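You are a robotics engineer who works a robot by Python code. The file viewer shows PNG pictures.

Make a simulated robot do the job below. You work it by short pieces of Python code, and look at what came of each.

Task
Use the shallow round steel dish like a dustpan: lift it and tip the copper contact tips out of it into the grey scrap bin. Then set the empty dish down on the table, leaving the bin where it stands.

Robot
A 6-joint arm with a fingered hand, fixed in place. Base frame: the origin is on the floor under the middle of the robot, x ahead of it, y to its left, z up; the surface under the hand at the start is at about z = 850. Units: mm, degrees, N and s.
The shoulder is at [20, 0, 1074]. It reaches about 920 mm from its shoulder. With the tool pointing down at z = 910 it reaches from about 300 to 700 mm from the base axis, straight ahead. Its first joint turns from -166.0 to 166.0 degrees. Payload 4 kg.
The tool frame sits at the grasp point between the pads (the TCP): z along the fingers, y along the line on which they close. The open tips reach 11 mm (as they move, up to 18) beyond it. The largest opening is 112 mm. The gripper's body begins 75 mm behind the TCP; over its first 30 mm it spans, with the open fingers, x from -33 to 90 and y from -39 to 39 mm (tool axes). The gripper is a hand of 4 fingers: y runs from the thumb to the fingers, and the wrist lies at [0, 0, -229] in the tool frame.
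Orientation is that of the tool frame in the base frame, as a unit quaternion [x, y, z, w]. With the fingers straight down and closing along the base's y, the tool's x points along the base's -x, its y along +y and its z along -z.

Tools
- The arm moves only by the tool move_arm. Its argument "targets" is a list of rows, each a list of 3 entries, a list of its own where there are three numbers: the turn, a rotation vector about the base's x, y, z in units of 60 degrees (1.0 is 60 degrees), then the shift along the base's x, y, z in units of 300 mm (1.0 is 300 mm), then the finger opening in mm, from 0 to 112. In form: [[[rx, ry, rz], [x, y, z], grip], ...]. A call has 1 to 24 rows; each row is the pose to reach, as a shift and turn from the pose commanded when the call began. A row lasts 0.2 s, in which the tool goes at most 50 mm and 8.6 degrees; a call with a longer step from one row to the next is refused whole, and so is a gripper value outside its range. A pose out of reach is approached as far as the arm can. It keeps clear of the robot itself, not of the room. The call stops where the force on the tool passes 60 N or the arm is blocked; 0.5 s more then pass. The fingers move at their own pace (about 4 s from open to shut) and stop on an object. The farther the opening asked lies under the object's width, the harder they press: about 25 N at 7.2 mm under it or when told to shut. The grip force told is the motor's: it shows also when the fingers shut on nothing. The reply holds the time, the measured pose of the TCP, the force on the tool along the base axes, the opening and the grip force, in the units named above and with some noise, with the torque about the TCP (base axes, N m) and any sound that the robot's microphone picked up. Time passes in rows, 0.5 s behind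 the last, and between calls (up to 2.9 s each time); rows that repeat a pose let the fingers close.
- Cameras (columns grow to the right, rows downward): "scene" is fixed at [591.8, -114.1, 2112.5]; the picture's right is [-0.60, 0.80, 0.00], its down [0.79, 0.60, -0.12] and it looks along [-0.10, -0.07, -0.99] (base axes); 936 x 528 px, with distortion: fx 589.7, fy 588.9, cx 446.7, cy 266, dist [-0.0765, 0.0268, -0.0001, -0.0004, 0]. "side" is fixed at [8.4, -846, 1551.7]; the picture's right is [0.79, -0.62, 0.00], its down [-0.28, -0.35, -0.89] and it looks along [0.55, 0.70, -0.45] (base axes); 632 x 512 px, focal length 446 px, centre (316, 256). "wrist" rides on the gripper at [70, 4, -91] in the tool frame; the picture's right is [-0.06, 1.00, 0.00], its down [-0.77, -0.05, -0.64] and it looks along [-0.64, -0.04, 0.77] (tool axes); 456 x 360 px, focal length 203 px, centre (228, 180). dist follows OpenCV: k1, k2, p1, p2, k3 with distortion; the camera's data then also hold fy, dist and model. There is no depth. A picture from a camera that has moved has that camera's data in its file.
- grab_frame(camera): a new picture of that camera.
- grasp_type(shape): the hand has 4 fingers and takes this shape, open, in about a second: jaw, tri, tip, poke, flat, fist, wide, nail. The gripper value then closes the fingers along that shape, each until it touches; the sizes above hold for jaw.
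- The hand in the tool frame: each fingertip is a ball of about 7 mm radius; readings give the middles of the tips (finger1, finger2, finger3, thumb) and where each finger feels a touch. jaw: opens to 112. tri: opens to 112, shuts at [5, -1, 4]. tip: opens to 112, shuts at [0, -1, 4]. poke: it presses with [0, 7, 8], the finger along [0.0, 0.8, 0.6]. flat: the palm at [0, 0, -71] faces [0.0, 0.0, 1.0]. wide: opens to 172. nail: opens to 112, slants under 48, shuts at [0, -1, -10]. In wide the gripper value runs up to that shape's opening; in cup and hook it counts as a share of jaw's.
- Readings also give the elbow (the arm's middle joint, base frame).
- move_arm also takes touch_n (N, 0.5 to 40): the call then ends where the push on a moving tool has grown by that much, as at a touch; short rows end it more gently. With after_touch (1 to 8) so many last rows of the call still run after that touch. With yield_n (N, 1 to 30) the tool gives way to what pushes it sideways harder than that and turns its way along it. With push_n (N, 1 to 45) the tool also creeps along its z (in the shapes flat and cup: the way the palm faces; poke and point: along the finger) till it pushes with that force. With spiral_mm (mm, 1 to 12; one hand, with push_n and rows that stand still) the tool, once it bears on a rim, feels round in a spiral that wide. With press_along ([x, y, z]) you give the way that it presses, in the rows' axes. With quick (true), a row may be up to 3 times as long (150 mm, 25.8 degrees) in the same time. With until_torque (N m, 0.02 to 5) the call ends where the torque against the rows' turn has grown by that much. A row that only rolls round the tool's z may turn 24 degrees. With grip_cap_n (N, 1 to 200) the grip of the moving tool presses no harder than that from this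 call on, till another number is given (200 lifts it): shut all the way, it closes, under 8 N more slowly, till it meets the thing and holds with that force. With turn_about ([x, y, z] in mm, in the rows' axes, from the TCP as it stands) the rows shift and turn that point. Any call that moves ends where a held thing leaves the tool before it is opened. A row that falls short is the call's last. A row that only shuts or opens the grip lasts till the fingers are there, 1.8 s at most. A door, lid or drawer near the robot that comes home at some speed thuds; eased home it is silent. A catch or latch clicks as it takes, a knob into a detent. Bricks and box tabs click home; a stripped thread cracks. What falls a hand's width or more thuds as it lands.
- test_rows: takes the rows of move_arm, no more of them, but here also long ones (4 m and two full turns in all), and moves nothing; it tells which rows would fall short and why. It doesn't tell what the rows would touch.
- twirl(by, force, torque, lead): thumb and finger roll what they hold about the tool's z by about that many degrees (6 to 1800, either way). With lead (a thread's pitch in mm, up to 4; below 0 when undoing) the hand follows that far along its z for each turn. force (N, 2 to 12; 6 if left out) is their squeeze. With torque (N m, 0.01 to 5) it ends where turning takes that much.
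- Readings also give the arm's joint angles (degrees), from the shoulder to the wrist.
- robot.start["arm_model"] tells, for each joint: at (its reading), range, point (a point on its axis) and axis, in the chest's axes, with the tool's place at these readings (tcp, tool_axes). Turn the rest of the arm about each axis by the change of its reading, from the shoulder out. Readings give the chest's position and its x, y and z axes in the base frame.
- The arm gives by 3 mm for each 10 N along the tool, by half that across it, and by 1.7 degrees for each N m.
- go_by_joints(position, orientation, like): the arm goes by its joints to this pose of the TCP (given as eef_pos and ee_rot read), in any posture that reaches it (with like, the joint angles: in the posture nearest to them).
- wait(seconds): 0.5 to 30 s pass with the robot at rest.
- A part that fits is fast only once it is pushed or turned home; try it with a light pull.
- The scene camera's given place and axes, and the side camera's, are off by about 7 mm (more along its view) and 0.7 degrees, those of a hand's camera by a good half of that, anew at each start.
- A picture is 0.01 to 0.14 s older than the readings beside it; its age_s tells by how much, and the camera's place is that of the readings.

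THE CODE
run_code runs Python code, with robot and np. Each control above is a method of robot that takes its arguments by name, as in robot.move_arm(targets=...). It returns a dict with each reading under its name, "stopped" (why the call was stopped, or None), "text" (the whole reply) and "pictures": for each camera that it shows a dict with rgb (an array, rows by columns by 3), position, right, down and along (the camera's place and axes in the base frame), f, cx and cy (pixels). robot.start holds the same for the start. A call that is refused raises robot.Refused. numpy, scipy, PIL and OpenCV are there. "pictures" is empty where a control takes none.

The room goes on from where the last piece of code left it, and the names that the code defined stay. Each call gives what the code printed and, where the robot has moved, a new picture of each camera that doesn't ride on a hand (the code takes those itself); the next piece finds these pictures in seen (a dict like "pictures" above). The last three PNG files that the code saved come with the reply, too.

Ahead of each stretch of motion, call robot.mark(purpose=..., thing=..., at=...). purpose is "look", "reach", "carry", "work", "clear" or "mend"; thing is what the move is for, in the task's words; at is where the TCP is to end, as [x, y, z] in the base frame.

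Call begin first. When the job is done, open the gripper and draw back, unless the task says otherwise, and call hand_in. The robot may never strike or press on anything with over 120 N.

Request:
begin()

```text
The code runs in /workdir/runs/start0.
t: 0.0
eef_pos: [232.6, -229.6, 1370.2]
ee_rot: [0.001, 1.0, 0.001, 0.0]
contact_force: [-0.4, -0.6, 0.0]
wrist_torque: [0.0, 0.02, 0.0]
finger_gap: 112.1
grasp_force: 0.0
shape: jaw
fingertips: [[18.6, 61.8, 5.2], [-0.5, 61.7, 5.9], [-19.8, 61.5, 4.8], [-0.3, -64.2, 3.0]]
joint angles: [47.1, 0.6, 0.0, 69.7, -0.1, 109.7, -137.0]
elbow: [49.3, -31.1, 1463.1]
chest position: [0.1, -0.2, 1074.7]
chest axes: [[1.0, 0.0002, 0.0], [-0.0002, 1.0, 0.0], [0.0, 0.0, 1.0]]
at 0 s; pictures: scene, side
```

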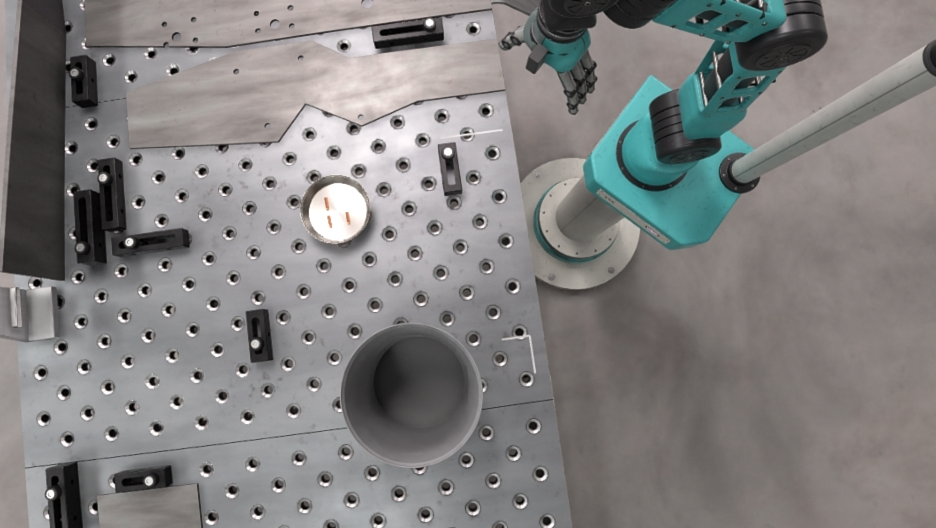

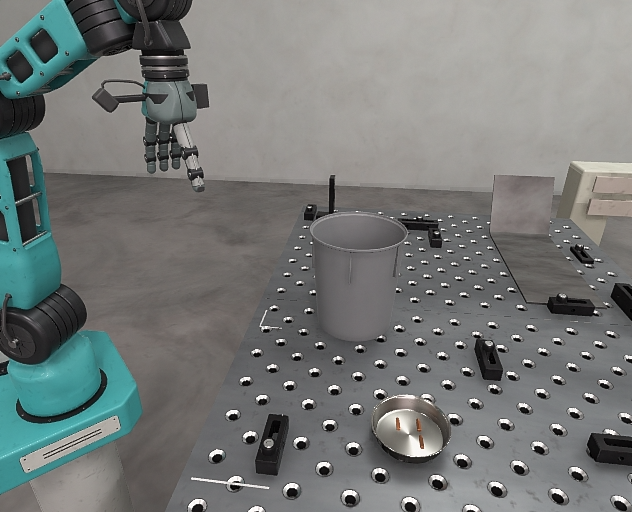

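```python
from PIL import Image
import cv2
print(robot.start.keys())
print(robot.start['arm_model'])
P=robot.start['pictures']
for k,v in P.items(): print(k,{a:(b if a!='rgb' else b.shape) for a,b in v.items()})
def crop(img,box,s,name):
    im=Image.fromarray(img).crop(box); im=im.resize((im.width*s,im.height*s),Image.BICUBIC); im.save(name)
crop(P['scene']['rgb'],(286,160,386,260),9,'a.png')
crop(P['side']['rgb'],(360,380,465,475),9,'b.png')
w=robot.grab_frame(camera='wrist')
print(w.keys())
Image.fromarray(w['pictures']['wrist']['rgb']).resize((912,720)).save('c.png')
```

```text
dict_keys(['stopped', 'text', 't', 'eef_pos', 'ee_rot', 'contact_force', 'wrist_torque', 'finger_gap', 'grasp_force', 'shape', 'fingertips', 'joint angles', 'elbow', 'chest position', 'chest axes', 'pictures', 'arm_model'])
{'at': [47.08, 0.64, 0.0, 69.67, -0.1, 109.65, -137.0], 'range': [[-164.0, 164.0], [-84.0, 118.0], [0.0, 0.0], [2.0, 147.0], [-84.0, 84.0], [-115.0, 115.0], [-172.0, 172.0]], 'point': [[20.0, 0.0, -164.7], [20.0, 0.0, 0.0], [20.9, -1.0, 116.5], [48.3, -30.5, 388.0], [183.3, -175.7, 498.5], [233.2, -229.1, 524.7], [233.2, -229.2, 454.7]], 'axis': [[0.0, 0.0, -1.0], [0.7323, 0.681, 0.0], [0.0, 0.0, 0.0], [0.7323, 0.681, 0.0], [0.2294, -0.2467, -0.9415], [0.7312, 0.6822, -0.0006], [0.0, -0.0008, -1.0]], 'slides': [False, False, False, False, False, False, False], 'tcp': [233.2, -229.3, 296.0], 'tool_axes': [[-1.0, -0.0003, 0.0], [-0.0003, 1.0, -0.0008], [0.0, -0.0008, -1.0]]}
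scene {'position': array([ 591.8, -114.1, 2112.5]), 'right': array([-0.6004,  0.7997,  0.    ]), 'down': array([ 0.7938,  0.596 , -0.1213]), 'along': array([-0.097 , -0.0728, -0.9926]), 'f': 589.7, 'cx': 446.7, 'cy': 266.0, 'fy': 588.9, 'dist': array([-0.0765,  0.0268, -0.0001, -0.0004,  0.    ]), 'model': 'radial', 'age_s': 0.085, 'rgb': (528, 936, 3)}
wrist {'position': array([ 164.1, -225.4, 1458.9]), 'right': array([ 0.0648,  0.9979, -0.001 ]), 'down': array([ 0.7648, -0.049 ,  0.6424]), 'along': array([ 0.6409, -0.0425, -0.7663]), 'f': 202.8, 'cx': 228.0, 'cy': 180.0, 'age_s': 0.032, 'rgb': (360, 456, 3)}
side {'position': array([   8.4, -846. , 1551.7]), 'right': array([ 0.7883, -0.6153,  0.    ]), 'down': array([-0.2755, -0.3529, -0.8942]), 'along': array([ 0.5502,  0.7049, -0.4477]), 'f': 445.9, 'cx': 316.0, 'cy': 256.0, 'age_s': 0.057, 'rgb': (512, 632, 3)}
dict_keys(['stopped', 'text', 'taken', 'pictures'])
at 0 s; pictures: a.png, b.png, c.png
```

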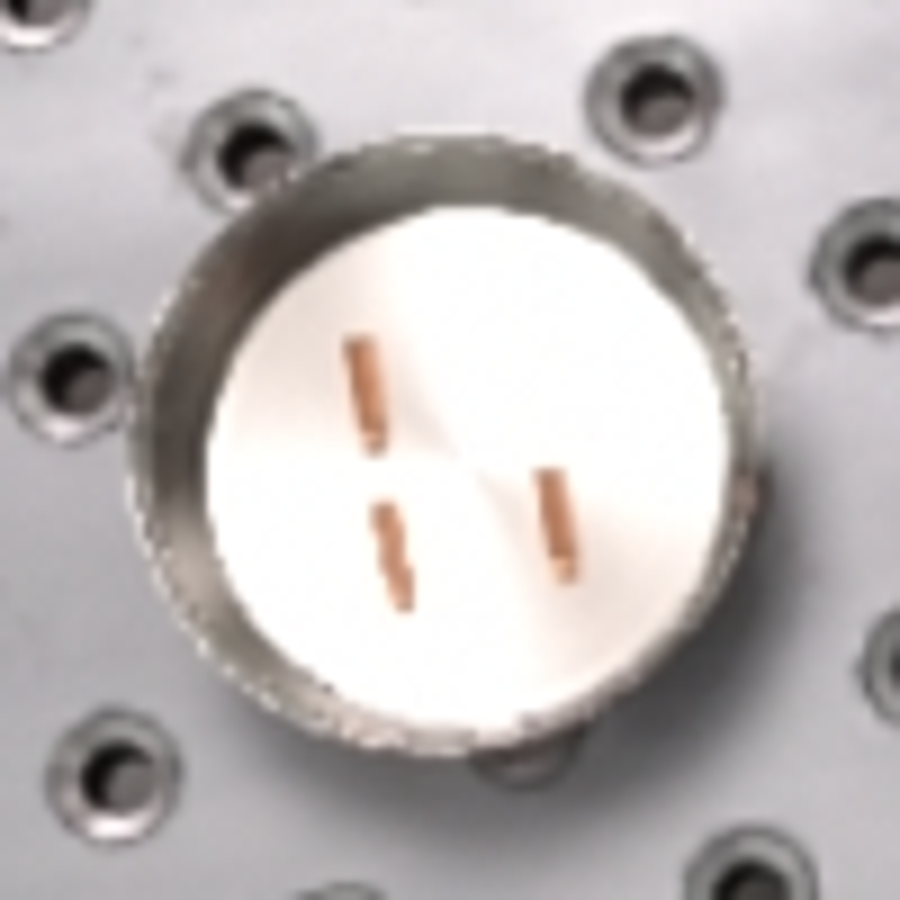

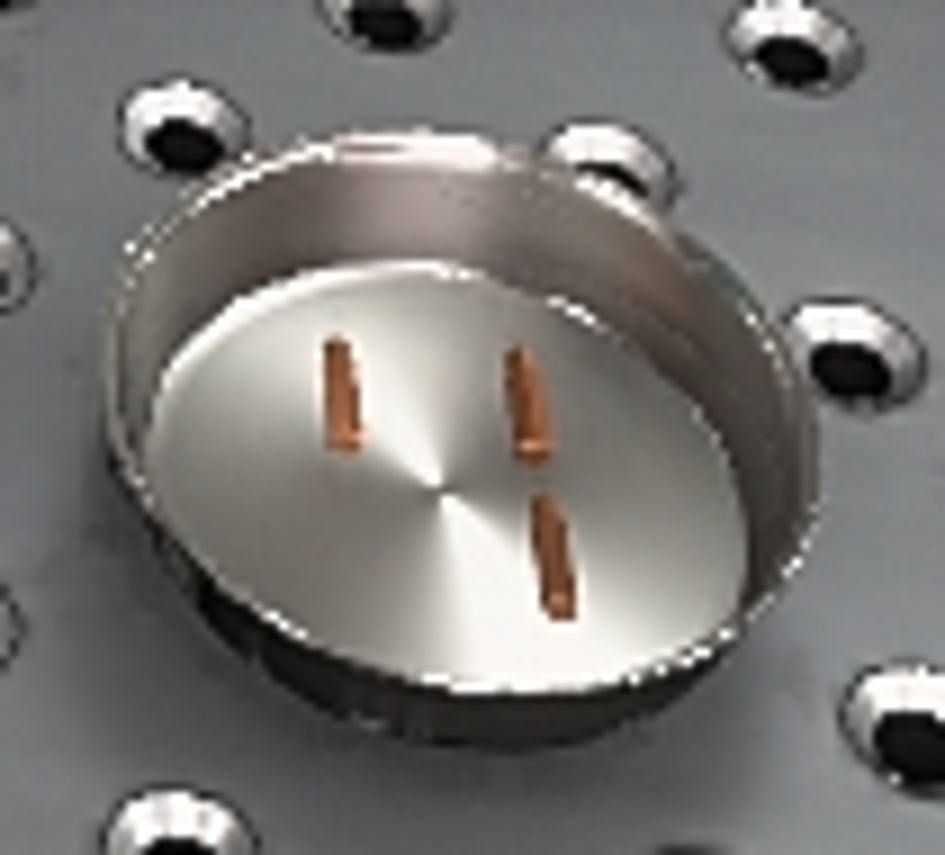

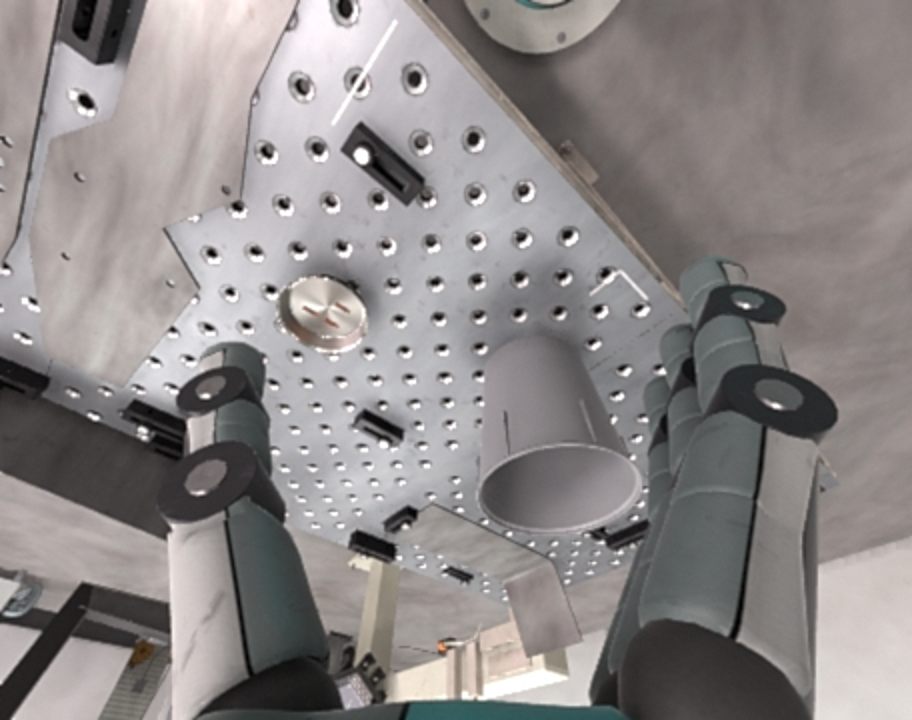

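```python
from scipy.optimize import least_squares
from scipy.spatial.transform import Rotation as Rot
def proj(c,X):
    X=np.atleast_2d(X)-c['position']
    x=X@c['right']/(X@c['along']); y=X@c['down']/(X@c['along'])
    if 'dist' in c:
        k1,k2,p1,p2,k3=c['dist']; r2=x*x+y*y; g=1+k1*r2+k2*r2*r2+k3*r2**3
        x,y=x*g+2*p1*x*y+p2*(r2+2*x*x), y*g+p1*(r2+2*y*y)+2*p2*x*y
    return np.c_[c['f']*x+c['cx'],c.get('fy',c['f'])*y+c['cy']]
def ray(c,uv):
    uv=np.atleast_2d(np.array(uv,float))
    K=np.array([[c['f'],0,c['cx']],[0,c.get('fy',c['f']),c['cy']],[0,0,1]])
    n=cv2.undistortPoints(uv.reshape(-1,1,2),K,np.array(c.get('dist',np.zeros(5)))).reshape(-1,2)
    d=n[:,:1]*c['right']+n[:,1:]*c['down']+c['along']
    return d/np.linalg.norm(d,axis=1,keepdims=True)
def onz(c,uv,z):
    d=ray(c,uv); t=(z-c['position'][2])/d[:,2]
    return c['position']+d*t[:,None]
def tri(obs):
    A=np.zeros((3,3));b=np.zeros(3)
    for c,uv in obs:
        d=ray(c,uv)[0];M=np.eye(3)-np.outer(d,d);A+=M;b+=M@c['position']
    X=np.linalg.solve(A,b)
    return X,[np.round(proj(c,X)[0]-uv,1) for c,uv in obs]
def circ(p):
    A=np.c_[2*p[:,0],2*p[:,1],np.ones(len(p))];s=np.linalg.lstsq(A,(p[:,:2]**2).sum(1),rcond=None)[0]
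    r=np.sqrt(s[2]+s[0]**2+s[1]**2); return np.round([s[0],s[1],r,np.std(np.linalg.norm(p[:,:2]-s[:2],axis=1))],1)
sc,sd,wr=P['scene'],P['side'],w['pictures']['wrist']
def un(pts,o,s): return (np.array(pts,float)+0.5)/s-0.5+np.array(o)
rim_sc=un([(440,132),(600,172),(715,285),(762,440),(715,600),(600,708),(440,755),(290,715),(170,600),(127,445),(170,290),(290,172)],(286,160),9)
flo_sc=un([(468,207),(600,245),(700,350),(729,470),(205,470),(240,345),(330,250),(240,600),(330,690)],(286,160),9)
rim_sd=un([(400,130),(250,160),(140,240),(103,370),(135,490),(250,620),(400,685),(520,697),(680,675),(790,570),(822,470),(780,340),(680,235),(540,155)],(360,380),9)
flo_sd=un([(400,262),(270,290),(170,380),(143,470),(560,305),(680,395),(748,530),(738,615)],(360,380),9)
for z in (850,855,860,870,880,890,900):
    print(z,'rim',circ(onz(sc,rim_sc,z)),circ(onz(sd,rim_sd,z)),'floor',circ(onz(sc,flo_sc,z)),circ(onz(sd,flo_sd,z)))
print(tri([(sc,un([468,468],(286,160),9)),(sd,un([441,489],(360,380),9))]))
crop(sc['rgb'],(330,310,500,480),5,'a.png')
crop(sd['rgb'],(295,195,425,355),6,'b.png')
crop(wr['rgb'],(120,120,340,280),4,'c.png')
```

```text
850 rim [ 513.9 -479.1   77.3    0.6] [ 557.3 -449.4   79.6    1.2] floor [ 5.154e+02 -4.709e+02  6.380e+01  4.000e-01] [ 535.4 -465.8   64.3    0.7]
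855 rim [ 514.2 -477.7   77.     0.6] [ 553.4 -452.2   79.1    1.2] floor [ 5.157e+02 -4.694e+02  6.360e+01  4.000e-01] [ 531.6 -468.5   63.9    0.7]
860 rim [ 514.6 -476.2   76.7    0.6] [ 549.5 -455.    78.5    1.1] floor [ 5.16e+02 -4.68e+02  6.33e+01  4.00e-01] [ 527.9 -471.2   63.4    0.7]
870 rim [ 515.2 -473.3   76.1    0.6] [ 541.6 -460.7   77.4    1.1] floor [ 5.166e+02 -4.652e+02  6.280e+01  4.000e-01] [ 520.4 -476.6   62.5    0.7]
880 rim [ 515.8 -470.4   75.5    0.6] [ 533.8 -466.3   76.2    1.1] floor [ 5.172e+02 -4.624e+02  6.230e+01  4.000e-01] [ 512.9 -482.    61.6    0.7]
890 rim [ 516.4 -467.6   74.9    0.6] [ 526.  -472.    75.1    1.1] floor [ 5.178e+02 -4.596e+02  6.180e+01  4.000e-01] [ 505.4 -487.4   60.7    0.7]
900 rim [ 517.  -464.7   74.2    0.6] [ 518.2 -477.6   74.     1.1] floor [ 5.184e+02 -4.567e+02  6.130e+01  4.000e-01] [ 497.8 -492.8   59.8    0.7]
(array([ 520.23854731, -469.76748636,  864.13115679]), [array([-2.5,  0.3]), array([-2.8,  0. ])])
at 0 s; pictures: a.png, b.png, c.png
```

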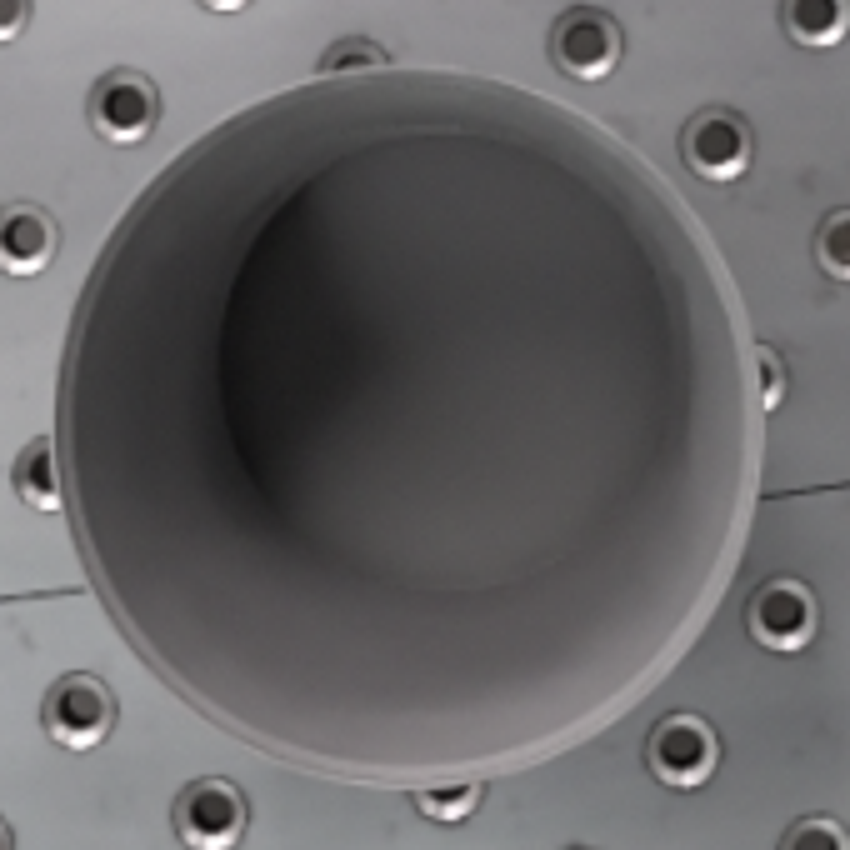

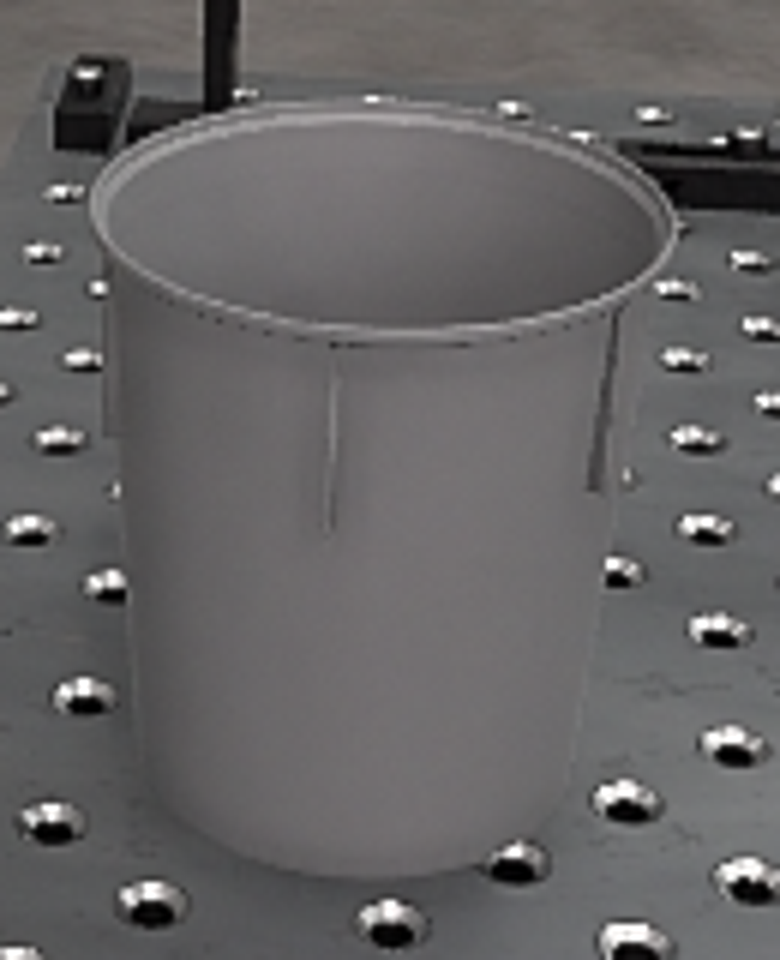

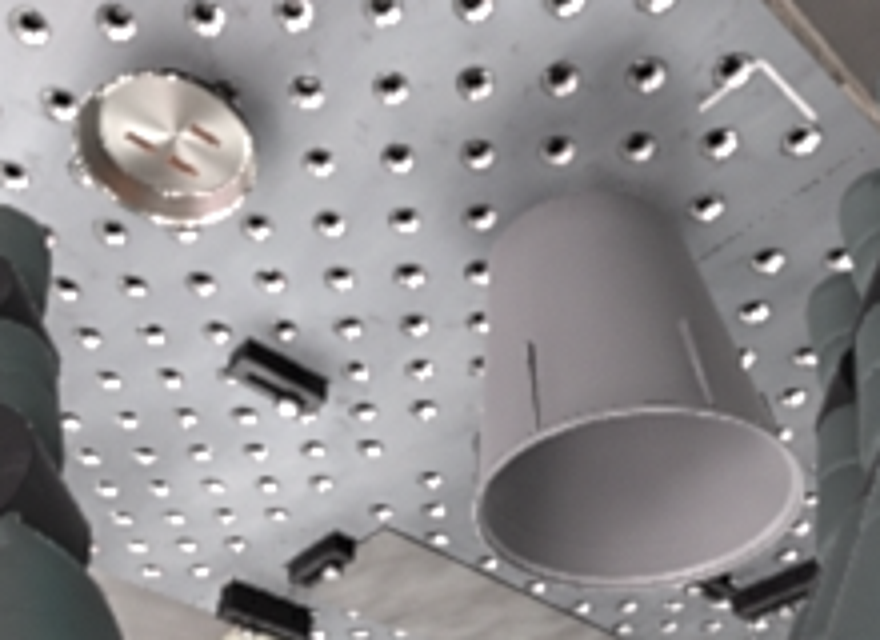

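```python
def rect(c,z=850,x0=100,x1=1000,y0=-800,y1=200,s=1):
    xs=np.arange(x0,x1,1/s); ys=np.arange(y0,y1,1/s)
    Y,X=np.meshgrid(ys,xs)
    uv=proj(c,np.c_[X.ravel(),Y.ravel(),np.full(X.size,z)]).astype(np.float32)
    return cv2.remap(c['rgb'],uv[:,0].reshape(X.shape),uv[:,1].reshape(X.shape),cv2.INTER_CUBIC)
for c,n in ((sc,'a'),(sd,'b'),(wr,'c')): Image.fromarray(rect(c)).save(n+'.png')
```

```text
at 0 s; pictures: a.png, b.png, c.png
```

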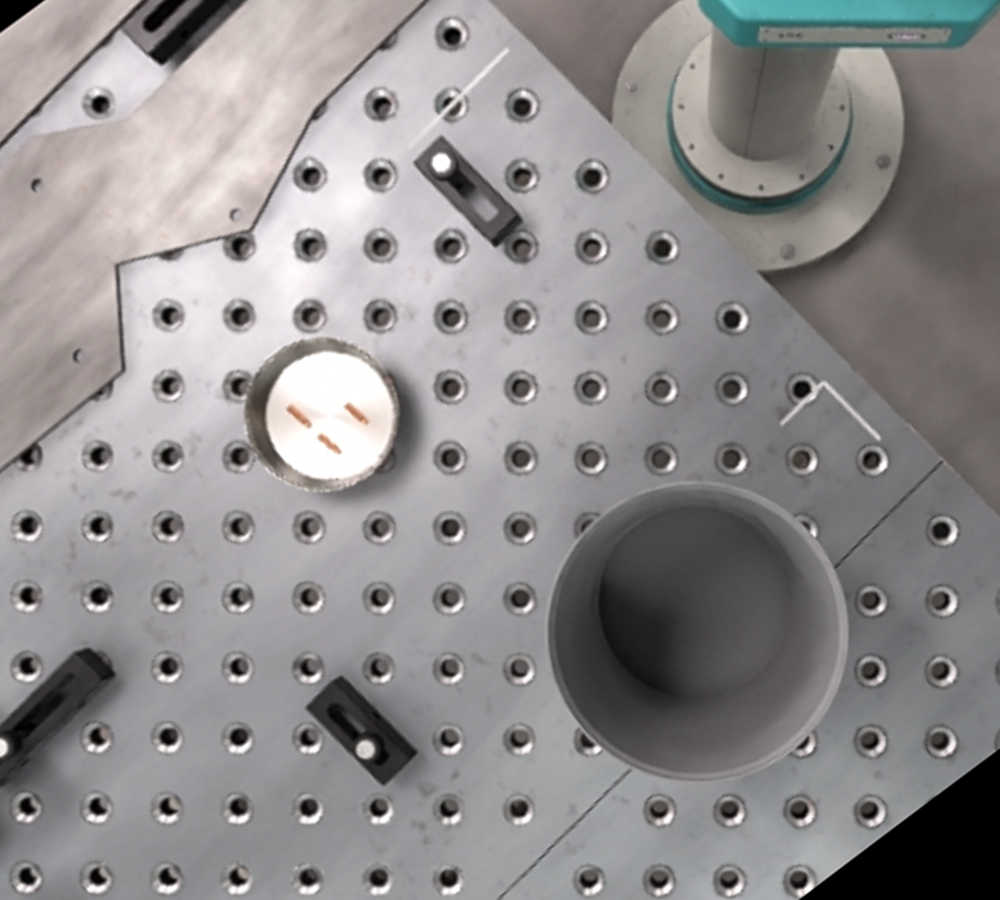

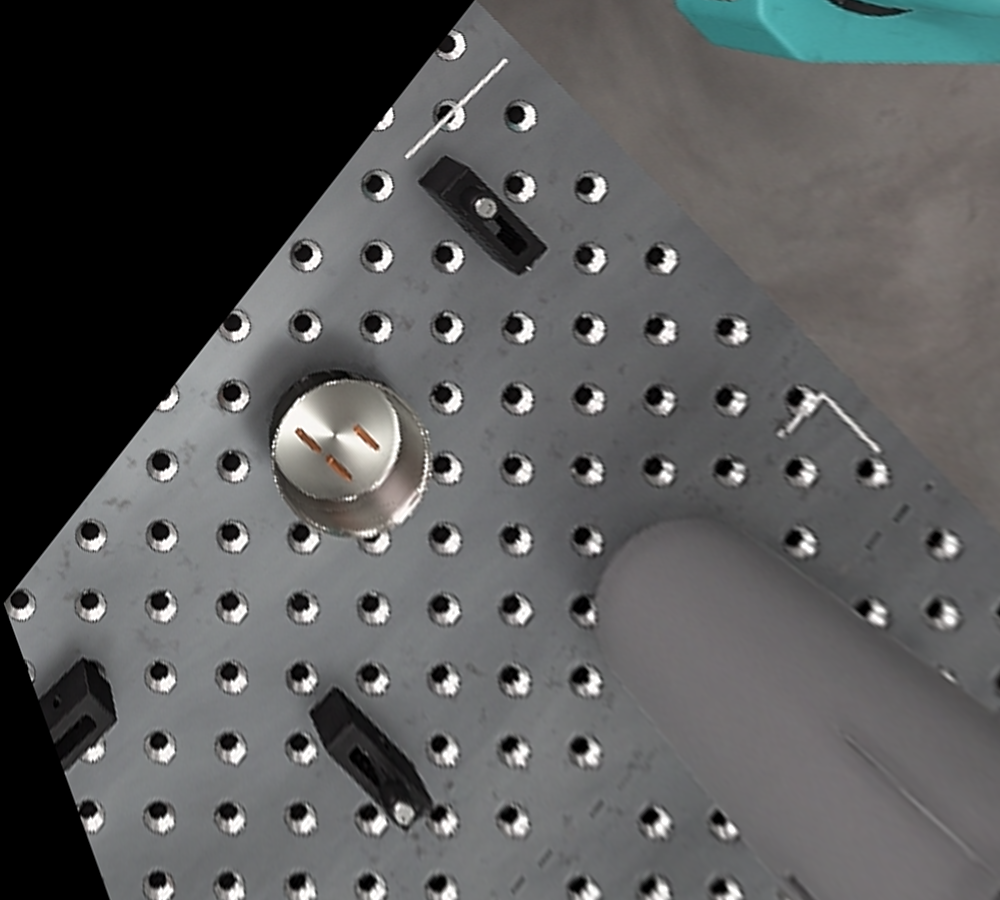

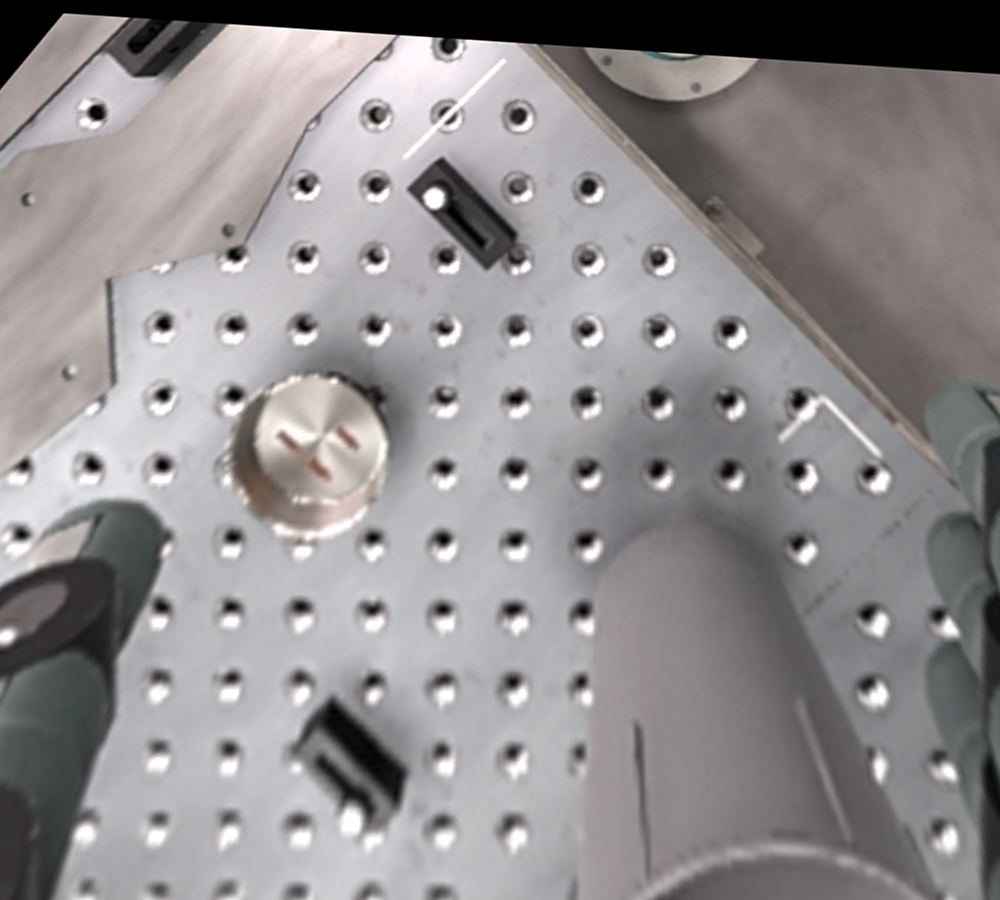

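```python
H={'sc':[(452,34,-5,0),(381,104,-4,-1),(522,104,-4,1),(310,174,-3,-2),(592,176,-3,2),(662,247,-2,3),(168,315,-1,-4),(732,318,-1,4),(451,387,0,0),(872,460,1,6),(97,456,1,-5),(26,526,2,-6),(450,528,2,0),(941,531,2,7),(167,667,4,-4),(520,668,4,1),(870,671,4,6),(237,808,6,-3),(660,810,6,3),(99,102,-4,-5)],
'sd':[(520,116,-4,1),(377,185,-3,-1),(591,187,-3,2),(305,255,-2,-2),(661,258,-2,3),(233,396,0,-3),(446,398,0,0),(732,330,-1,4),(162,466,1,-4),(872,472,1,6),(91,536,2,-5),(445,539,2,0),(943,544,2,7),(161,677,4,-4),(514,680,4,1),(230,818,6,-3),(656,823,6,3)],
'wr':[(376,115,-4,-1),(518,116,-4,1),(91,113,-4,-5),(304,186,-3,-2),(589,188,-3,2),(659,260,-2,3),(161,327,-1,-4),(730,332,-1,4),(444,402,0,0),(873,478,1,6),(89,470,1,-5),(443,545,2,0),(159,686,4,-4),(513,690,4,1),(228,829,6,-3)]}
C0={'sc':sc,'sd':sd,'wr':wr}
OB={k:(proj(C0[k],np.array([[100+r,-800+c,850] for c,r,i,j in v])),np.array([[i,j] for c,r,i,j in v])) for k,v in H.items()}
def adj(c,p):
    d=dict(c);R=Rot.from_rotvec(np.radians(p[3:6]))
    d['position']=c['position']+p[:3]
    for a in('right','down','along'): d[a]=R.apply(c[a])
    return d
def gridpts(g,ij):
    a=np.radians(g[3]);R=np.array([[np.cos(a),-np.sin(a)],[np.sin(a),np.cos(a)]])
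    return np.c_[(ij*g[4])@R.T+g[:2],np.full(len(ij),g[2])]
def res(p):
    g=p[18:];r=[]
    for n,k in enumerate(('sc','sd','wr')):
        q=p[6*n:6*n+6];c=adj(C0[k],q)
        r.append(((proj(c,gridpts(g,OB[k][1]))-OB[k][0])/0.4).ravel())
        s=0.55 if k=='wr' else 1
        r.append(q[:3]/(5*s));r.append(q[3:]/(0.45*s))
    r.append([(g[2]-850)/5])
    return np.concatenate(r)
s=least_squares(res,np.r_[np.zeros(18),498,-354,850,0,70.7])
print(np.round(s.x,2),np.std(s.fun)); print(np.round(np.sqrt(np.diag(np.linalg.inv(s.jac.T@s.jac))),2))
SC,SD,WR=[adj(C0[k],s.x[6*n:6*n+6]) for n,k in enumerate(('sc','sd','wr'))]
G=s.x[18:]; CAL=s.x.copy()
for z in (850,855,860,870,880,885,890,900):
    print(z,'rim',circ(onz(SC,rim_sc,z)),circ(onz(SD,rim_sd,z)),'floor',circ(onz(SC,flo_sc,z))[:3],circ(onz(SD,flo_sd,z)))
print(tri([(SC,un([468,468],(286,160),9)),(SD,un([441,489],(360,380),9))]))
b_sc=un([(410,64),(200,135),(55,425),(150,670),(410,788),(660,680),(765,425),(660,170)],(330,310),5)
b_sd=un([(89,210),(150,138),(360,100),(560,135),(680,232),(600,312),(400,343),(180,300)],(295,195),6)
b_wr=un([(473,515),(530,440),(670,406),(770,435),(804,485),(740,560),(610,587),(510,560)],(120,120),4)
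for z in (1100,1110,1120,1130,1140,1150): print(z,circ(onz(SC,b_sc,z)),circ(onz(SD,b_sd,z)),circ(onz(WR,b_wr,z)))
```

```text
[ 9.8000e-01 -6.0800e+00  6.0600e+00  1.2000e-01 -3.7000e-01  8.0000e-02
 -1.9900e+00  3.8200e+00  3.6000e-01 -2.3000e-01 -2.3000e-01  9.0000e-02
  3.0000e-01  6.8000e-01 -2.8300e+00 -1.3000e-01  1.9000e-01  1.4000e-01
  4.9618e+02 -3.5377e+02  8.5296e+02 -2.5000e-01  7.0560e+01] 0.49309686970312205
[3.59 3.49 3.58 0.13 0.13 0.18 3.09 3.44 2.39 0.08 0.09 0.18 2.32 2.34
 2.08 0.13 0.13 0.18 2.8  2.63 3.53 0.18 0.31]
850 rim [ 523.3 -484.    77.6    0.6] [ 558.4 -446.9   79.8    1.1] floor [ 524.8 -475.6   64.1] [ 536.5 -463.4   64.4    0.7]
855 rim [ 523.6 -482.5   77.3    0.6] [ 554.4 -449.7   79.2    1.1] floor [ 525.  -474.2   63.8] [ 532.7 -466.1   64.     0.7]
860 rim [ 523.8 -481.1   76.9    0.6] [ 550.5 -452.5   78.7    1.1] floor [ 525.3 -472.8   63.6] [ 528.9 -468.7   63.5    0.7]
870 rim [ 524.4 -478.2   76.3    0.6] [ 542.6 -458.1   77.5    1.1] floor [ 525.8 -470.    63.1] [ 521.4 -474.1   62.6    0.7]
880 rim [ 524.9 -475.4   75.7    0.6] [ 534.8 -463.8   76.4    1.1] floor [ 526.4 -467.2   62.6] [ 513.8 -479.5   61.7    0.7]
885 rim [ 525.2 -473.9   75.4    0.6] [ 530.8 -466.6   75.8    1.1] floor [ 526.6 -465.8   62.3] [ 510.1 -482.2   61.2    0.7]
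890 rim [ 525.5 -472.5   75.1    0.6] [ 526.9 -469.4   75.2    1.1] floor [ 526.9 -464.4   62.1] [ 506.3 -484.9   60.8    0.7]
900 rim [ 526.  -469.6   74.5    0.6] [ 519.1 -475.    74.1    1.1] floor [ 527.4 -461.6   61.5] [ 498.7 -490.3   59.8    0.6]
(array([ 525.66729899, -470.61750788,  864.11436303]), [array([ 0.1, -0. ]), array([ 0.1, -0. ])])
1100 [ 7.117e+02 -1.084e+02  1.214e+02  5.000e-01] [741.1 -77.8 127.4   2. ] [ 741.9 -102.6  125.5    1.6]
1110 [ 7.105e+02 -1.085e+02  1.202e+02  5.000e-01] [724.9 -94.7 124.6   2. ] [ 725.7 -106.   122.     1.6]
1120 [ 7.094e+02 -1.087e+02  1.190e+02  5.000e-01] [ 708.6 -111.6  121.8    1.9] [ 709.5 -109.4  118.5    1.5]
1130 [ 7.082e+02 -1.088e+02  1.179e+02  5.000e-01] [ 692.4 -128.5  119.     1.9] [ 693.2 -112.9  115.     1.5]
1140 [ 7.070e+02 -1.089e+02  1.167e+02  5.000e-01] [ 676.1 -145.4  116.1    1.8] [ 677.  -116.3  111.4    1.5]
1150 [ 7.059e+02 -1.090e+02  1.155e+02  5.000e-01] [ 659.9 -162.3  113.3    1.8] [ 660.8 -119.7  107.9    1.4]
at 0 s; pictures: none, as the robot has not moved
```

```python
np.set_printoptions(suppress=True,precision=2,linewidth=150)
def avg(cam,n=6):
    fs=[robot.grab_frame(camera=cam)['pictures'][cam] for _ in range(n)]
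    c=dict(fs[-1]);c['rgb']=np.mean([f['rgb'] for f in fs],0).astype(np.uint8);return c
a=avg('side');b=avg('scene')
crop(a['rgb'],(85,60,225,200),7,'a.png')
crop(b['rgb'],(485,0,625,125),7,'b.png')
def ring(cx,cy,z,r,n=72):
    t=np.linspace(0,2*np.pi,n);return np.c_[cx+r*np.cos(t),cy+r*np.sin(t),np.full(n,z)]
def over(c,img,box,s,curves,name,gam=1):
    im=np.array(Image.fromarray((255*(img/255.)**gam).astype(np.uint8)).crop(box).resize(((box[2]-box[0])*s,(box[3]-box[1])*s),Image.BICUBIC))
    for X,col in curves:
        for u in (proj(c,X)-box[:2]+.5)*s-.5: cv2.circle(im,(int(round(u[0])),int(round(u[1]))),1,col,-1)
    Image.fromarray(im).save(name)
over(SD,a['rgb'],(360,380,465,475),9,[(ring(525.6,-471,892,75),(255,0,0)),(ring(525.6,-471,863,65),(0,255,0)),(ring(525.6,-471,853,65),(0,128,255))],'c.png',0.6)
```

```text
at 0 s; pictures: a.png, b.png, c.png
```

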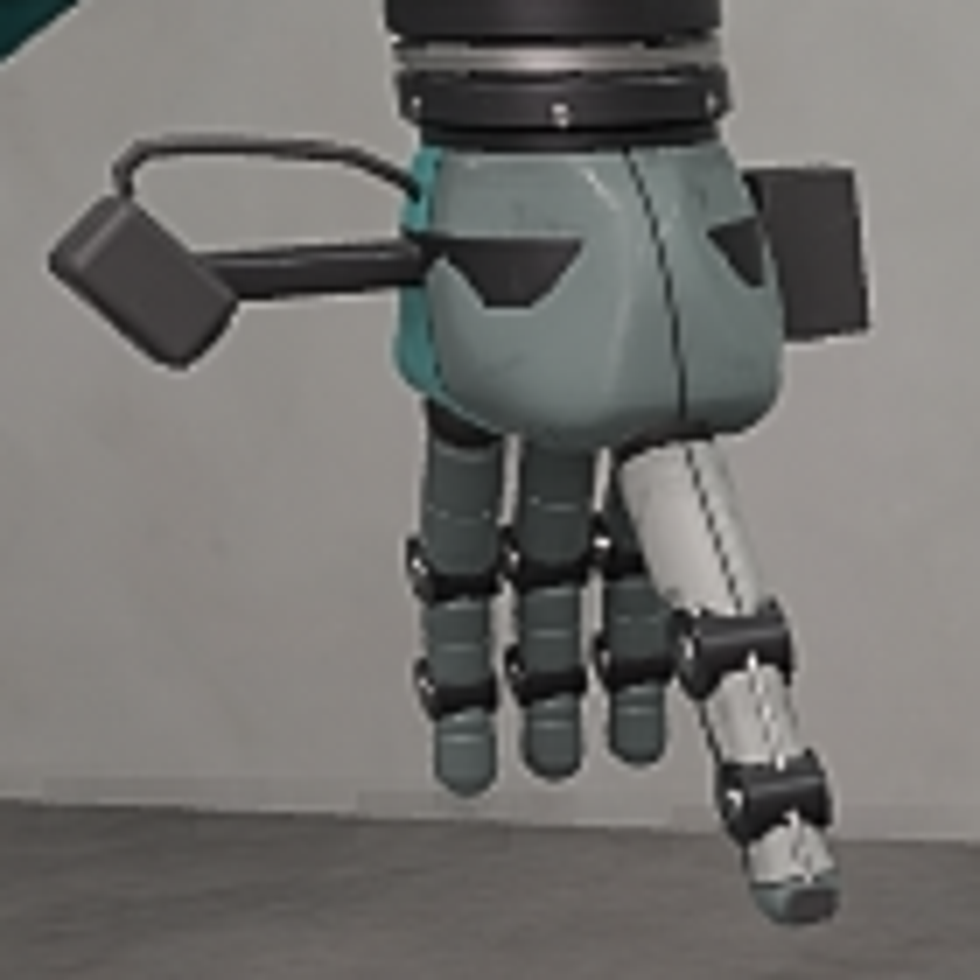

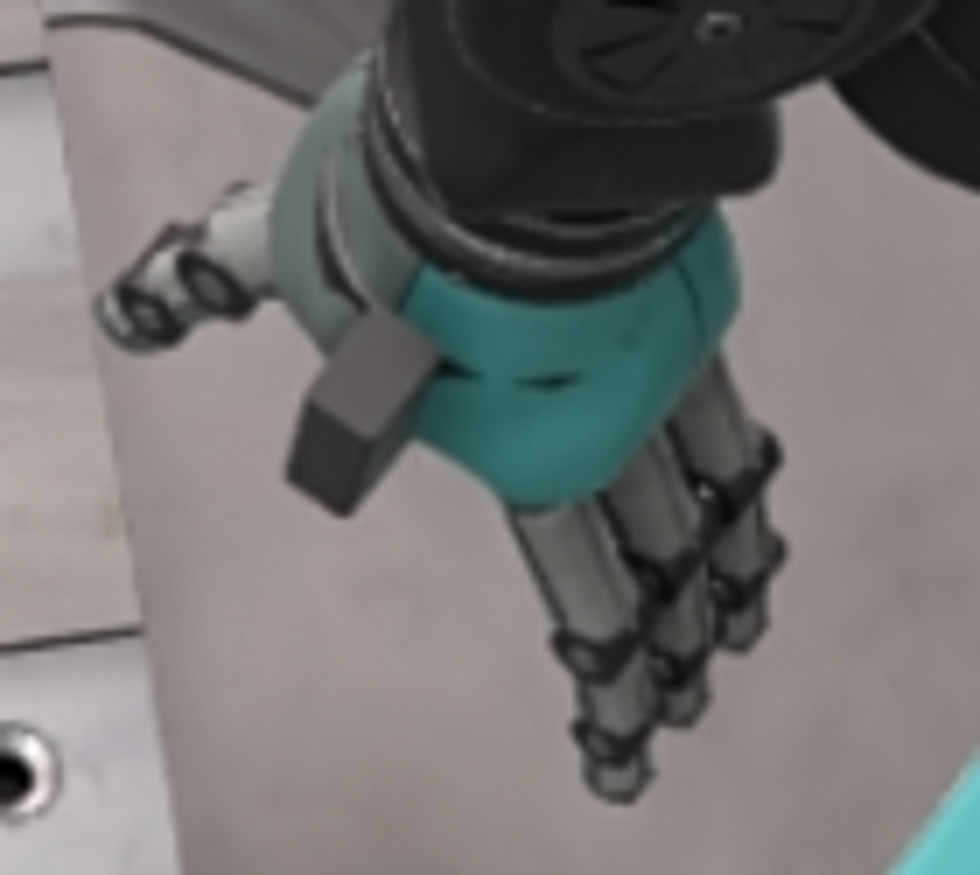

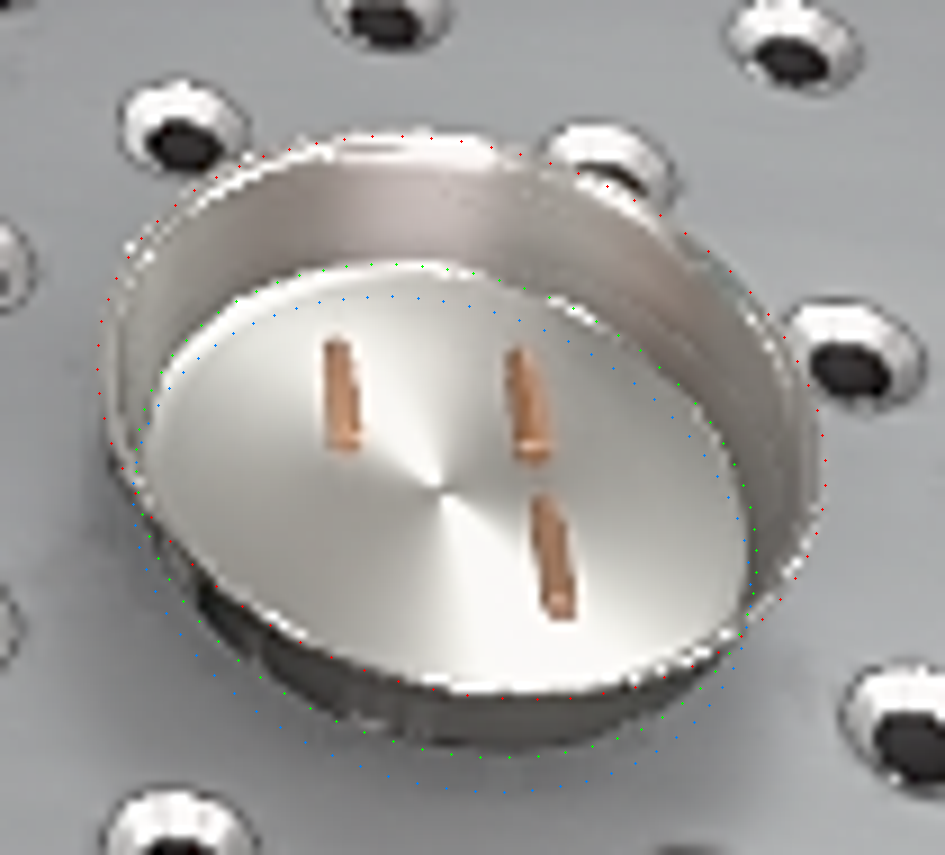

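```python
st=robot.start
R0=Rot.from_quat(st['ee_rot']);p0=np.array(st['eef_pos'])
def toolplane(c,uv,x,p,R):
    d=R.inv().apply(ray(c,uv));o=R.inv().apply(c['position']-p)
    return o+d*((x-o[0])/d[:,0])[:,None]
print('thumb',toolplane(WR,un([(205,477),(207,385)],(0,0),2),10,p0,R0))
print('f1',toolplane(WR,un([(779,396),(745,301)],(0,0),2),27.5,p0,R0))
for nm,u,v in (('thPIP',(205,477),(688,650)),('thDIP',(207,385),(735,800)),('fPIP',(779,396),(417,565)),('fDIP',(745,301),(426,688))):
    X,e=tri([(WR,un(u,(0,0),2)),(SD,un(v,(85,60),7))]);print(nm,R0.inv().apply(X-p0),e)
AM=st['arm_model'];CH=np.array([0,0,1074.5])
def fk(q,full=False):
    T=np.eye(4);pts=[]
    for i in range(7):
        ax=np.array(AM['axis'][i]);pt=np.array(AM['point'][i])
        pts.append(T[:3,:3]@pt+T[:3,3]+CH)
        if np.linalg.norm(ax)<.5: continue
        R=Rot.from_rotvec(ax/np.linalg.norm(ax)*np.radians(q[i]-AM['at'][i])).as_matrix()
        M=np.eye(4);M[:3,:3]=R;M[:3,3]=pt-R@pt;T=T@M
    p=T[:3,:3]@np.array(AM['tcp'])+T[:3,3]+CH
    R=Rot.from_matrix(T[:3,:3]@np.array(AM['tool_axes']).T)
    return (p,R,np.array(pts)) if full else (p,R)
idx=[0,1,3,4,5,6];lo=np.array(AM['range'])[idx,0];hi=np.array(AM['range'])[idx,1]
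def ik(p,R,q0):
    def f(x):
        q=np.zeros(7);q[idx]=x;a,b=fk(q);return np.r_[a-p,300*(b*R.inv()).as_rotvec()]
    s=least_squares(f,np.clip(np.array(q0,float)[idx],lo+.01,hi-.01),bounds=(lo,hi));q=np.zeros(7);q[idx]=s.x
    return q,np.linalg.norm(s.fun)
Rd=Rot.from_quat([0,1,0,0])
def Rz(a): return Rot.from_euler('z',a,degrees=True)
for yaw in (-180,-135,-90,-45,0,45,90,135):
    for z in (870,1000,1170,1220):
        print(yaw,z,*ik(np.array([525.6,-471,z]),Rz(yaw)*Rd,[42,50,0,60,0,70,((-132-yaw+180)%360)-180]))
```

```text
thumb [[ 10.   -42.85 -44.68]
 [ 10.   -54.34 -20.59]]
f1 [[ 27.5   45.27 -47.15]
 [ 27.5   53.1  -23.89]]
thPIP [  5.36 -46.81 -40.97] [array([ 0.1, -1. ]), array([ 0.1, -0.2])]
thDIP [  5.03 -59.45 -14.91] [array([-0. , -0.2]), array([ 0., -0.])]
fPIP [ 22.49  50.55 -41.84] [array([ 0. , -1.3]), array([ 0.2, -0.2])]
fDIP [ 21.63  60.61 -14.1 ] [array([ 0.3, -1.2]), array([ 0.3, -0.2])]
-180 870 [42.96 78.06  0.   22.71  0.01 79.23 47.03] 3.4531909757002586e-13
-180 1000 [42.97 71.85  0.   12.53 -0.01 94.34 47.04] 11.1261899632502
-180 1170 [ 42.97  58.66   0.    12.53  -0.   102.51  47.04] 56.533626033002676
-180 1220 [ 42.97  55.04   0.    12.53  -0.   104.07  47.04] 75.42979059607136
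-135 870 [42.97 78.05  0.   22.73  0.01 79.22  2.03] 2.1153762380796813e-13
-135 1000 [42.97 71.85  0.   12.53 -0.01 94.34  2.04] 11.119473625222879
-135 1170 [ 42.97  58.65   0.    12.53  -0.   102.51   2.04] 56.52708034175735
-135 1220 [ 42.97  55.04   0.    12.53  -0.   104.07   2.04] 75.42328854952244
-90 870 [ 42.97  78.06   0.    22.71   0.01  79.22 -42.98] 3.108712413245868e-13
-90 1000 [ 42.97  71.85   0.    12.53  -0.01  94.34 -42.96] 11.125151182799573
-90 1170 [ 42.97  58.65   0.    12.53  -0.   102.51 -42.96] 56.53261332606781
-90 1220 [ 42.97  55.04   0.    12.53   0.   104.07 -42.97] 75.42878454297488
-45 870 [ 42.97  78.07   0.    22.68   0.01  79.24 -87.98] 9.427036233936556e-14
-45 1000 [ 42.97  71.85   0.    12.53  -0.01  94.34 -87.96] 11.13989670492754
-45 1170 [ 42.97  58.65   0.    12.53  -0.   102.51 -87.97] 56.54698379405552
-45 1220 [ 42.97  55.04   0.    12.53   0.   104.07 -87.97] 75.4430590614692
0 870 [  42.97   78.09    0.     22.64    0.01   79.27 -132.98] 1.8908872905151787e-13
0 1000 [  42.97   71.85    0.     12.53   -0.01   94.34 -132.96] 11.15507225695047
0 1170 [  42.97   58.66    0.     12.53   -0.    102.51 -132.97] 56.56177371552723
0 1220 [  42.97   55.04    0.     12.53    0.    104.07 -132.97] 75.4577503964546
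45 870 [  43.77   86.46    0.      3.52   -7.17   90.01 -171.6 ] 5.104559732397731e-13
45 1000 [  43.56   71.24    0.     13.95   -6.49   93.48 -172.  ] 11.76013682682775
45 1170 [  43.13   58.35    0.     13.27   -5.82  102.03 -172.  ] 57.30986132843238
45 1220 [  43.05   54.8     0.     13.12   -5.65  103.68 -172.  ] 76.16749008245318
90 870 [ 42.96  78.09   0.    22.64   0.01  79.27 137.03] 3.1827281273550497e-13
90 1000 [ 42.97  71.85   0.    12.53  -0.01  94.34 137.04] 11.156111009549539
90 1170 [ 42.97  58.66   0.    12.53  -0.   102.51 137.04] 56.56278642379253
90 1220 [ 42.97  55.04   0.    12.53  -0.   104.07 137.04] 75.45875647407013
135 870 [42.96 78.07  0.   22.67  0.01 79.25 92.03] 3.340693488937252e-13
135 1000 [42.97 71.85  0.   12.53 -0.01 94.34 92.04] 11.14136574135731
135 1170 [ 42.97  58.65   0.    12.53  -0.   102.51  92.04] 56.54841596367277
135 1220 [ 42.97  55.04   0.    12.53  -0.   104.07  92.04] 75.44448186329228
at 0 s; pictures: none, as the robot has not moved
```

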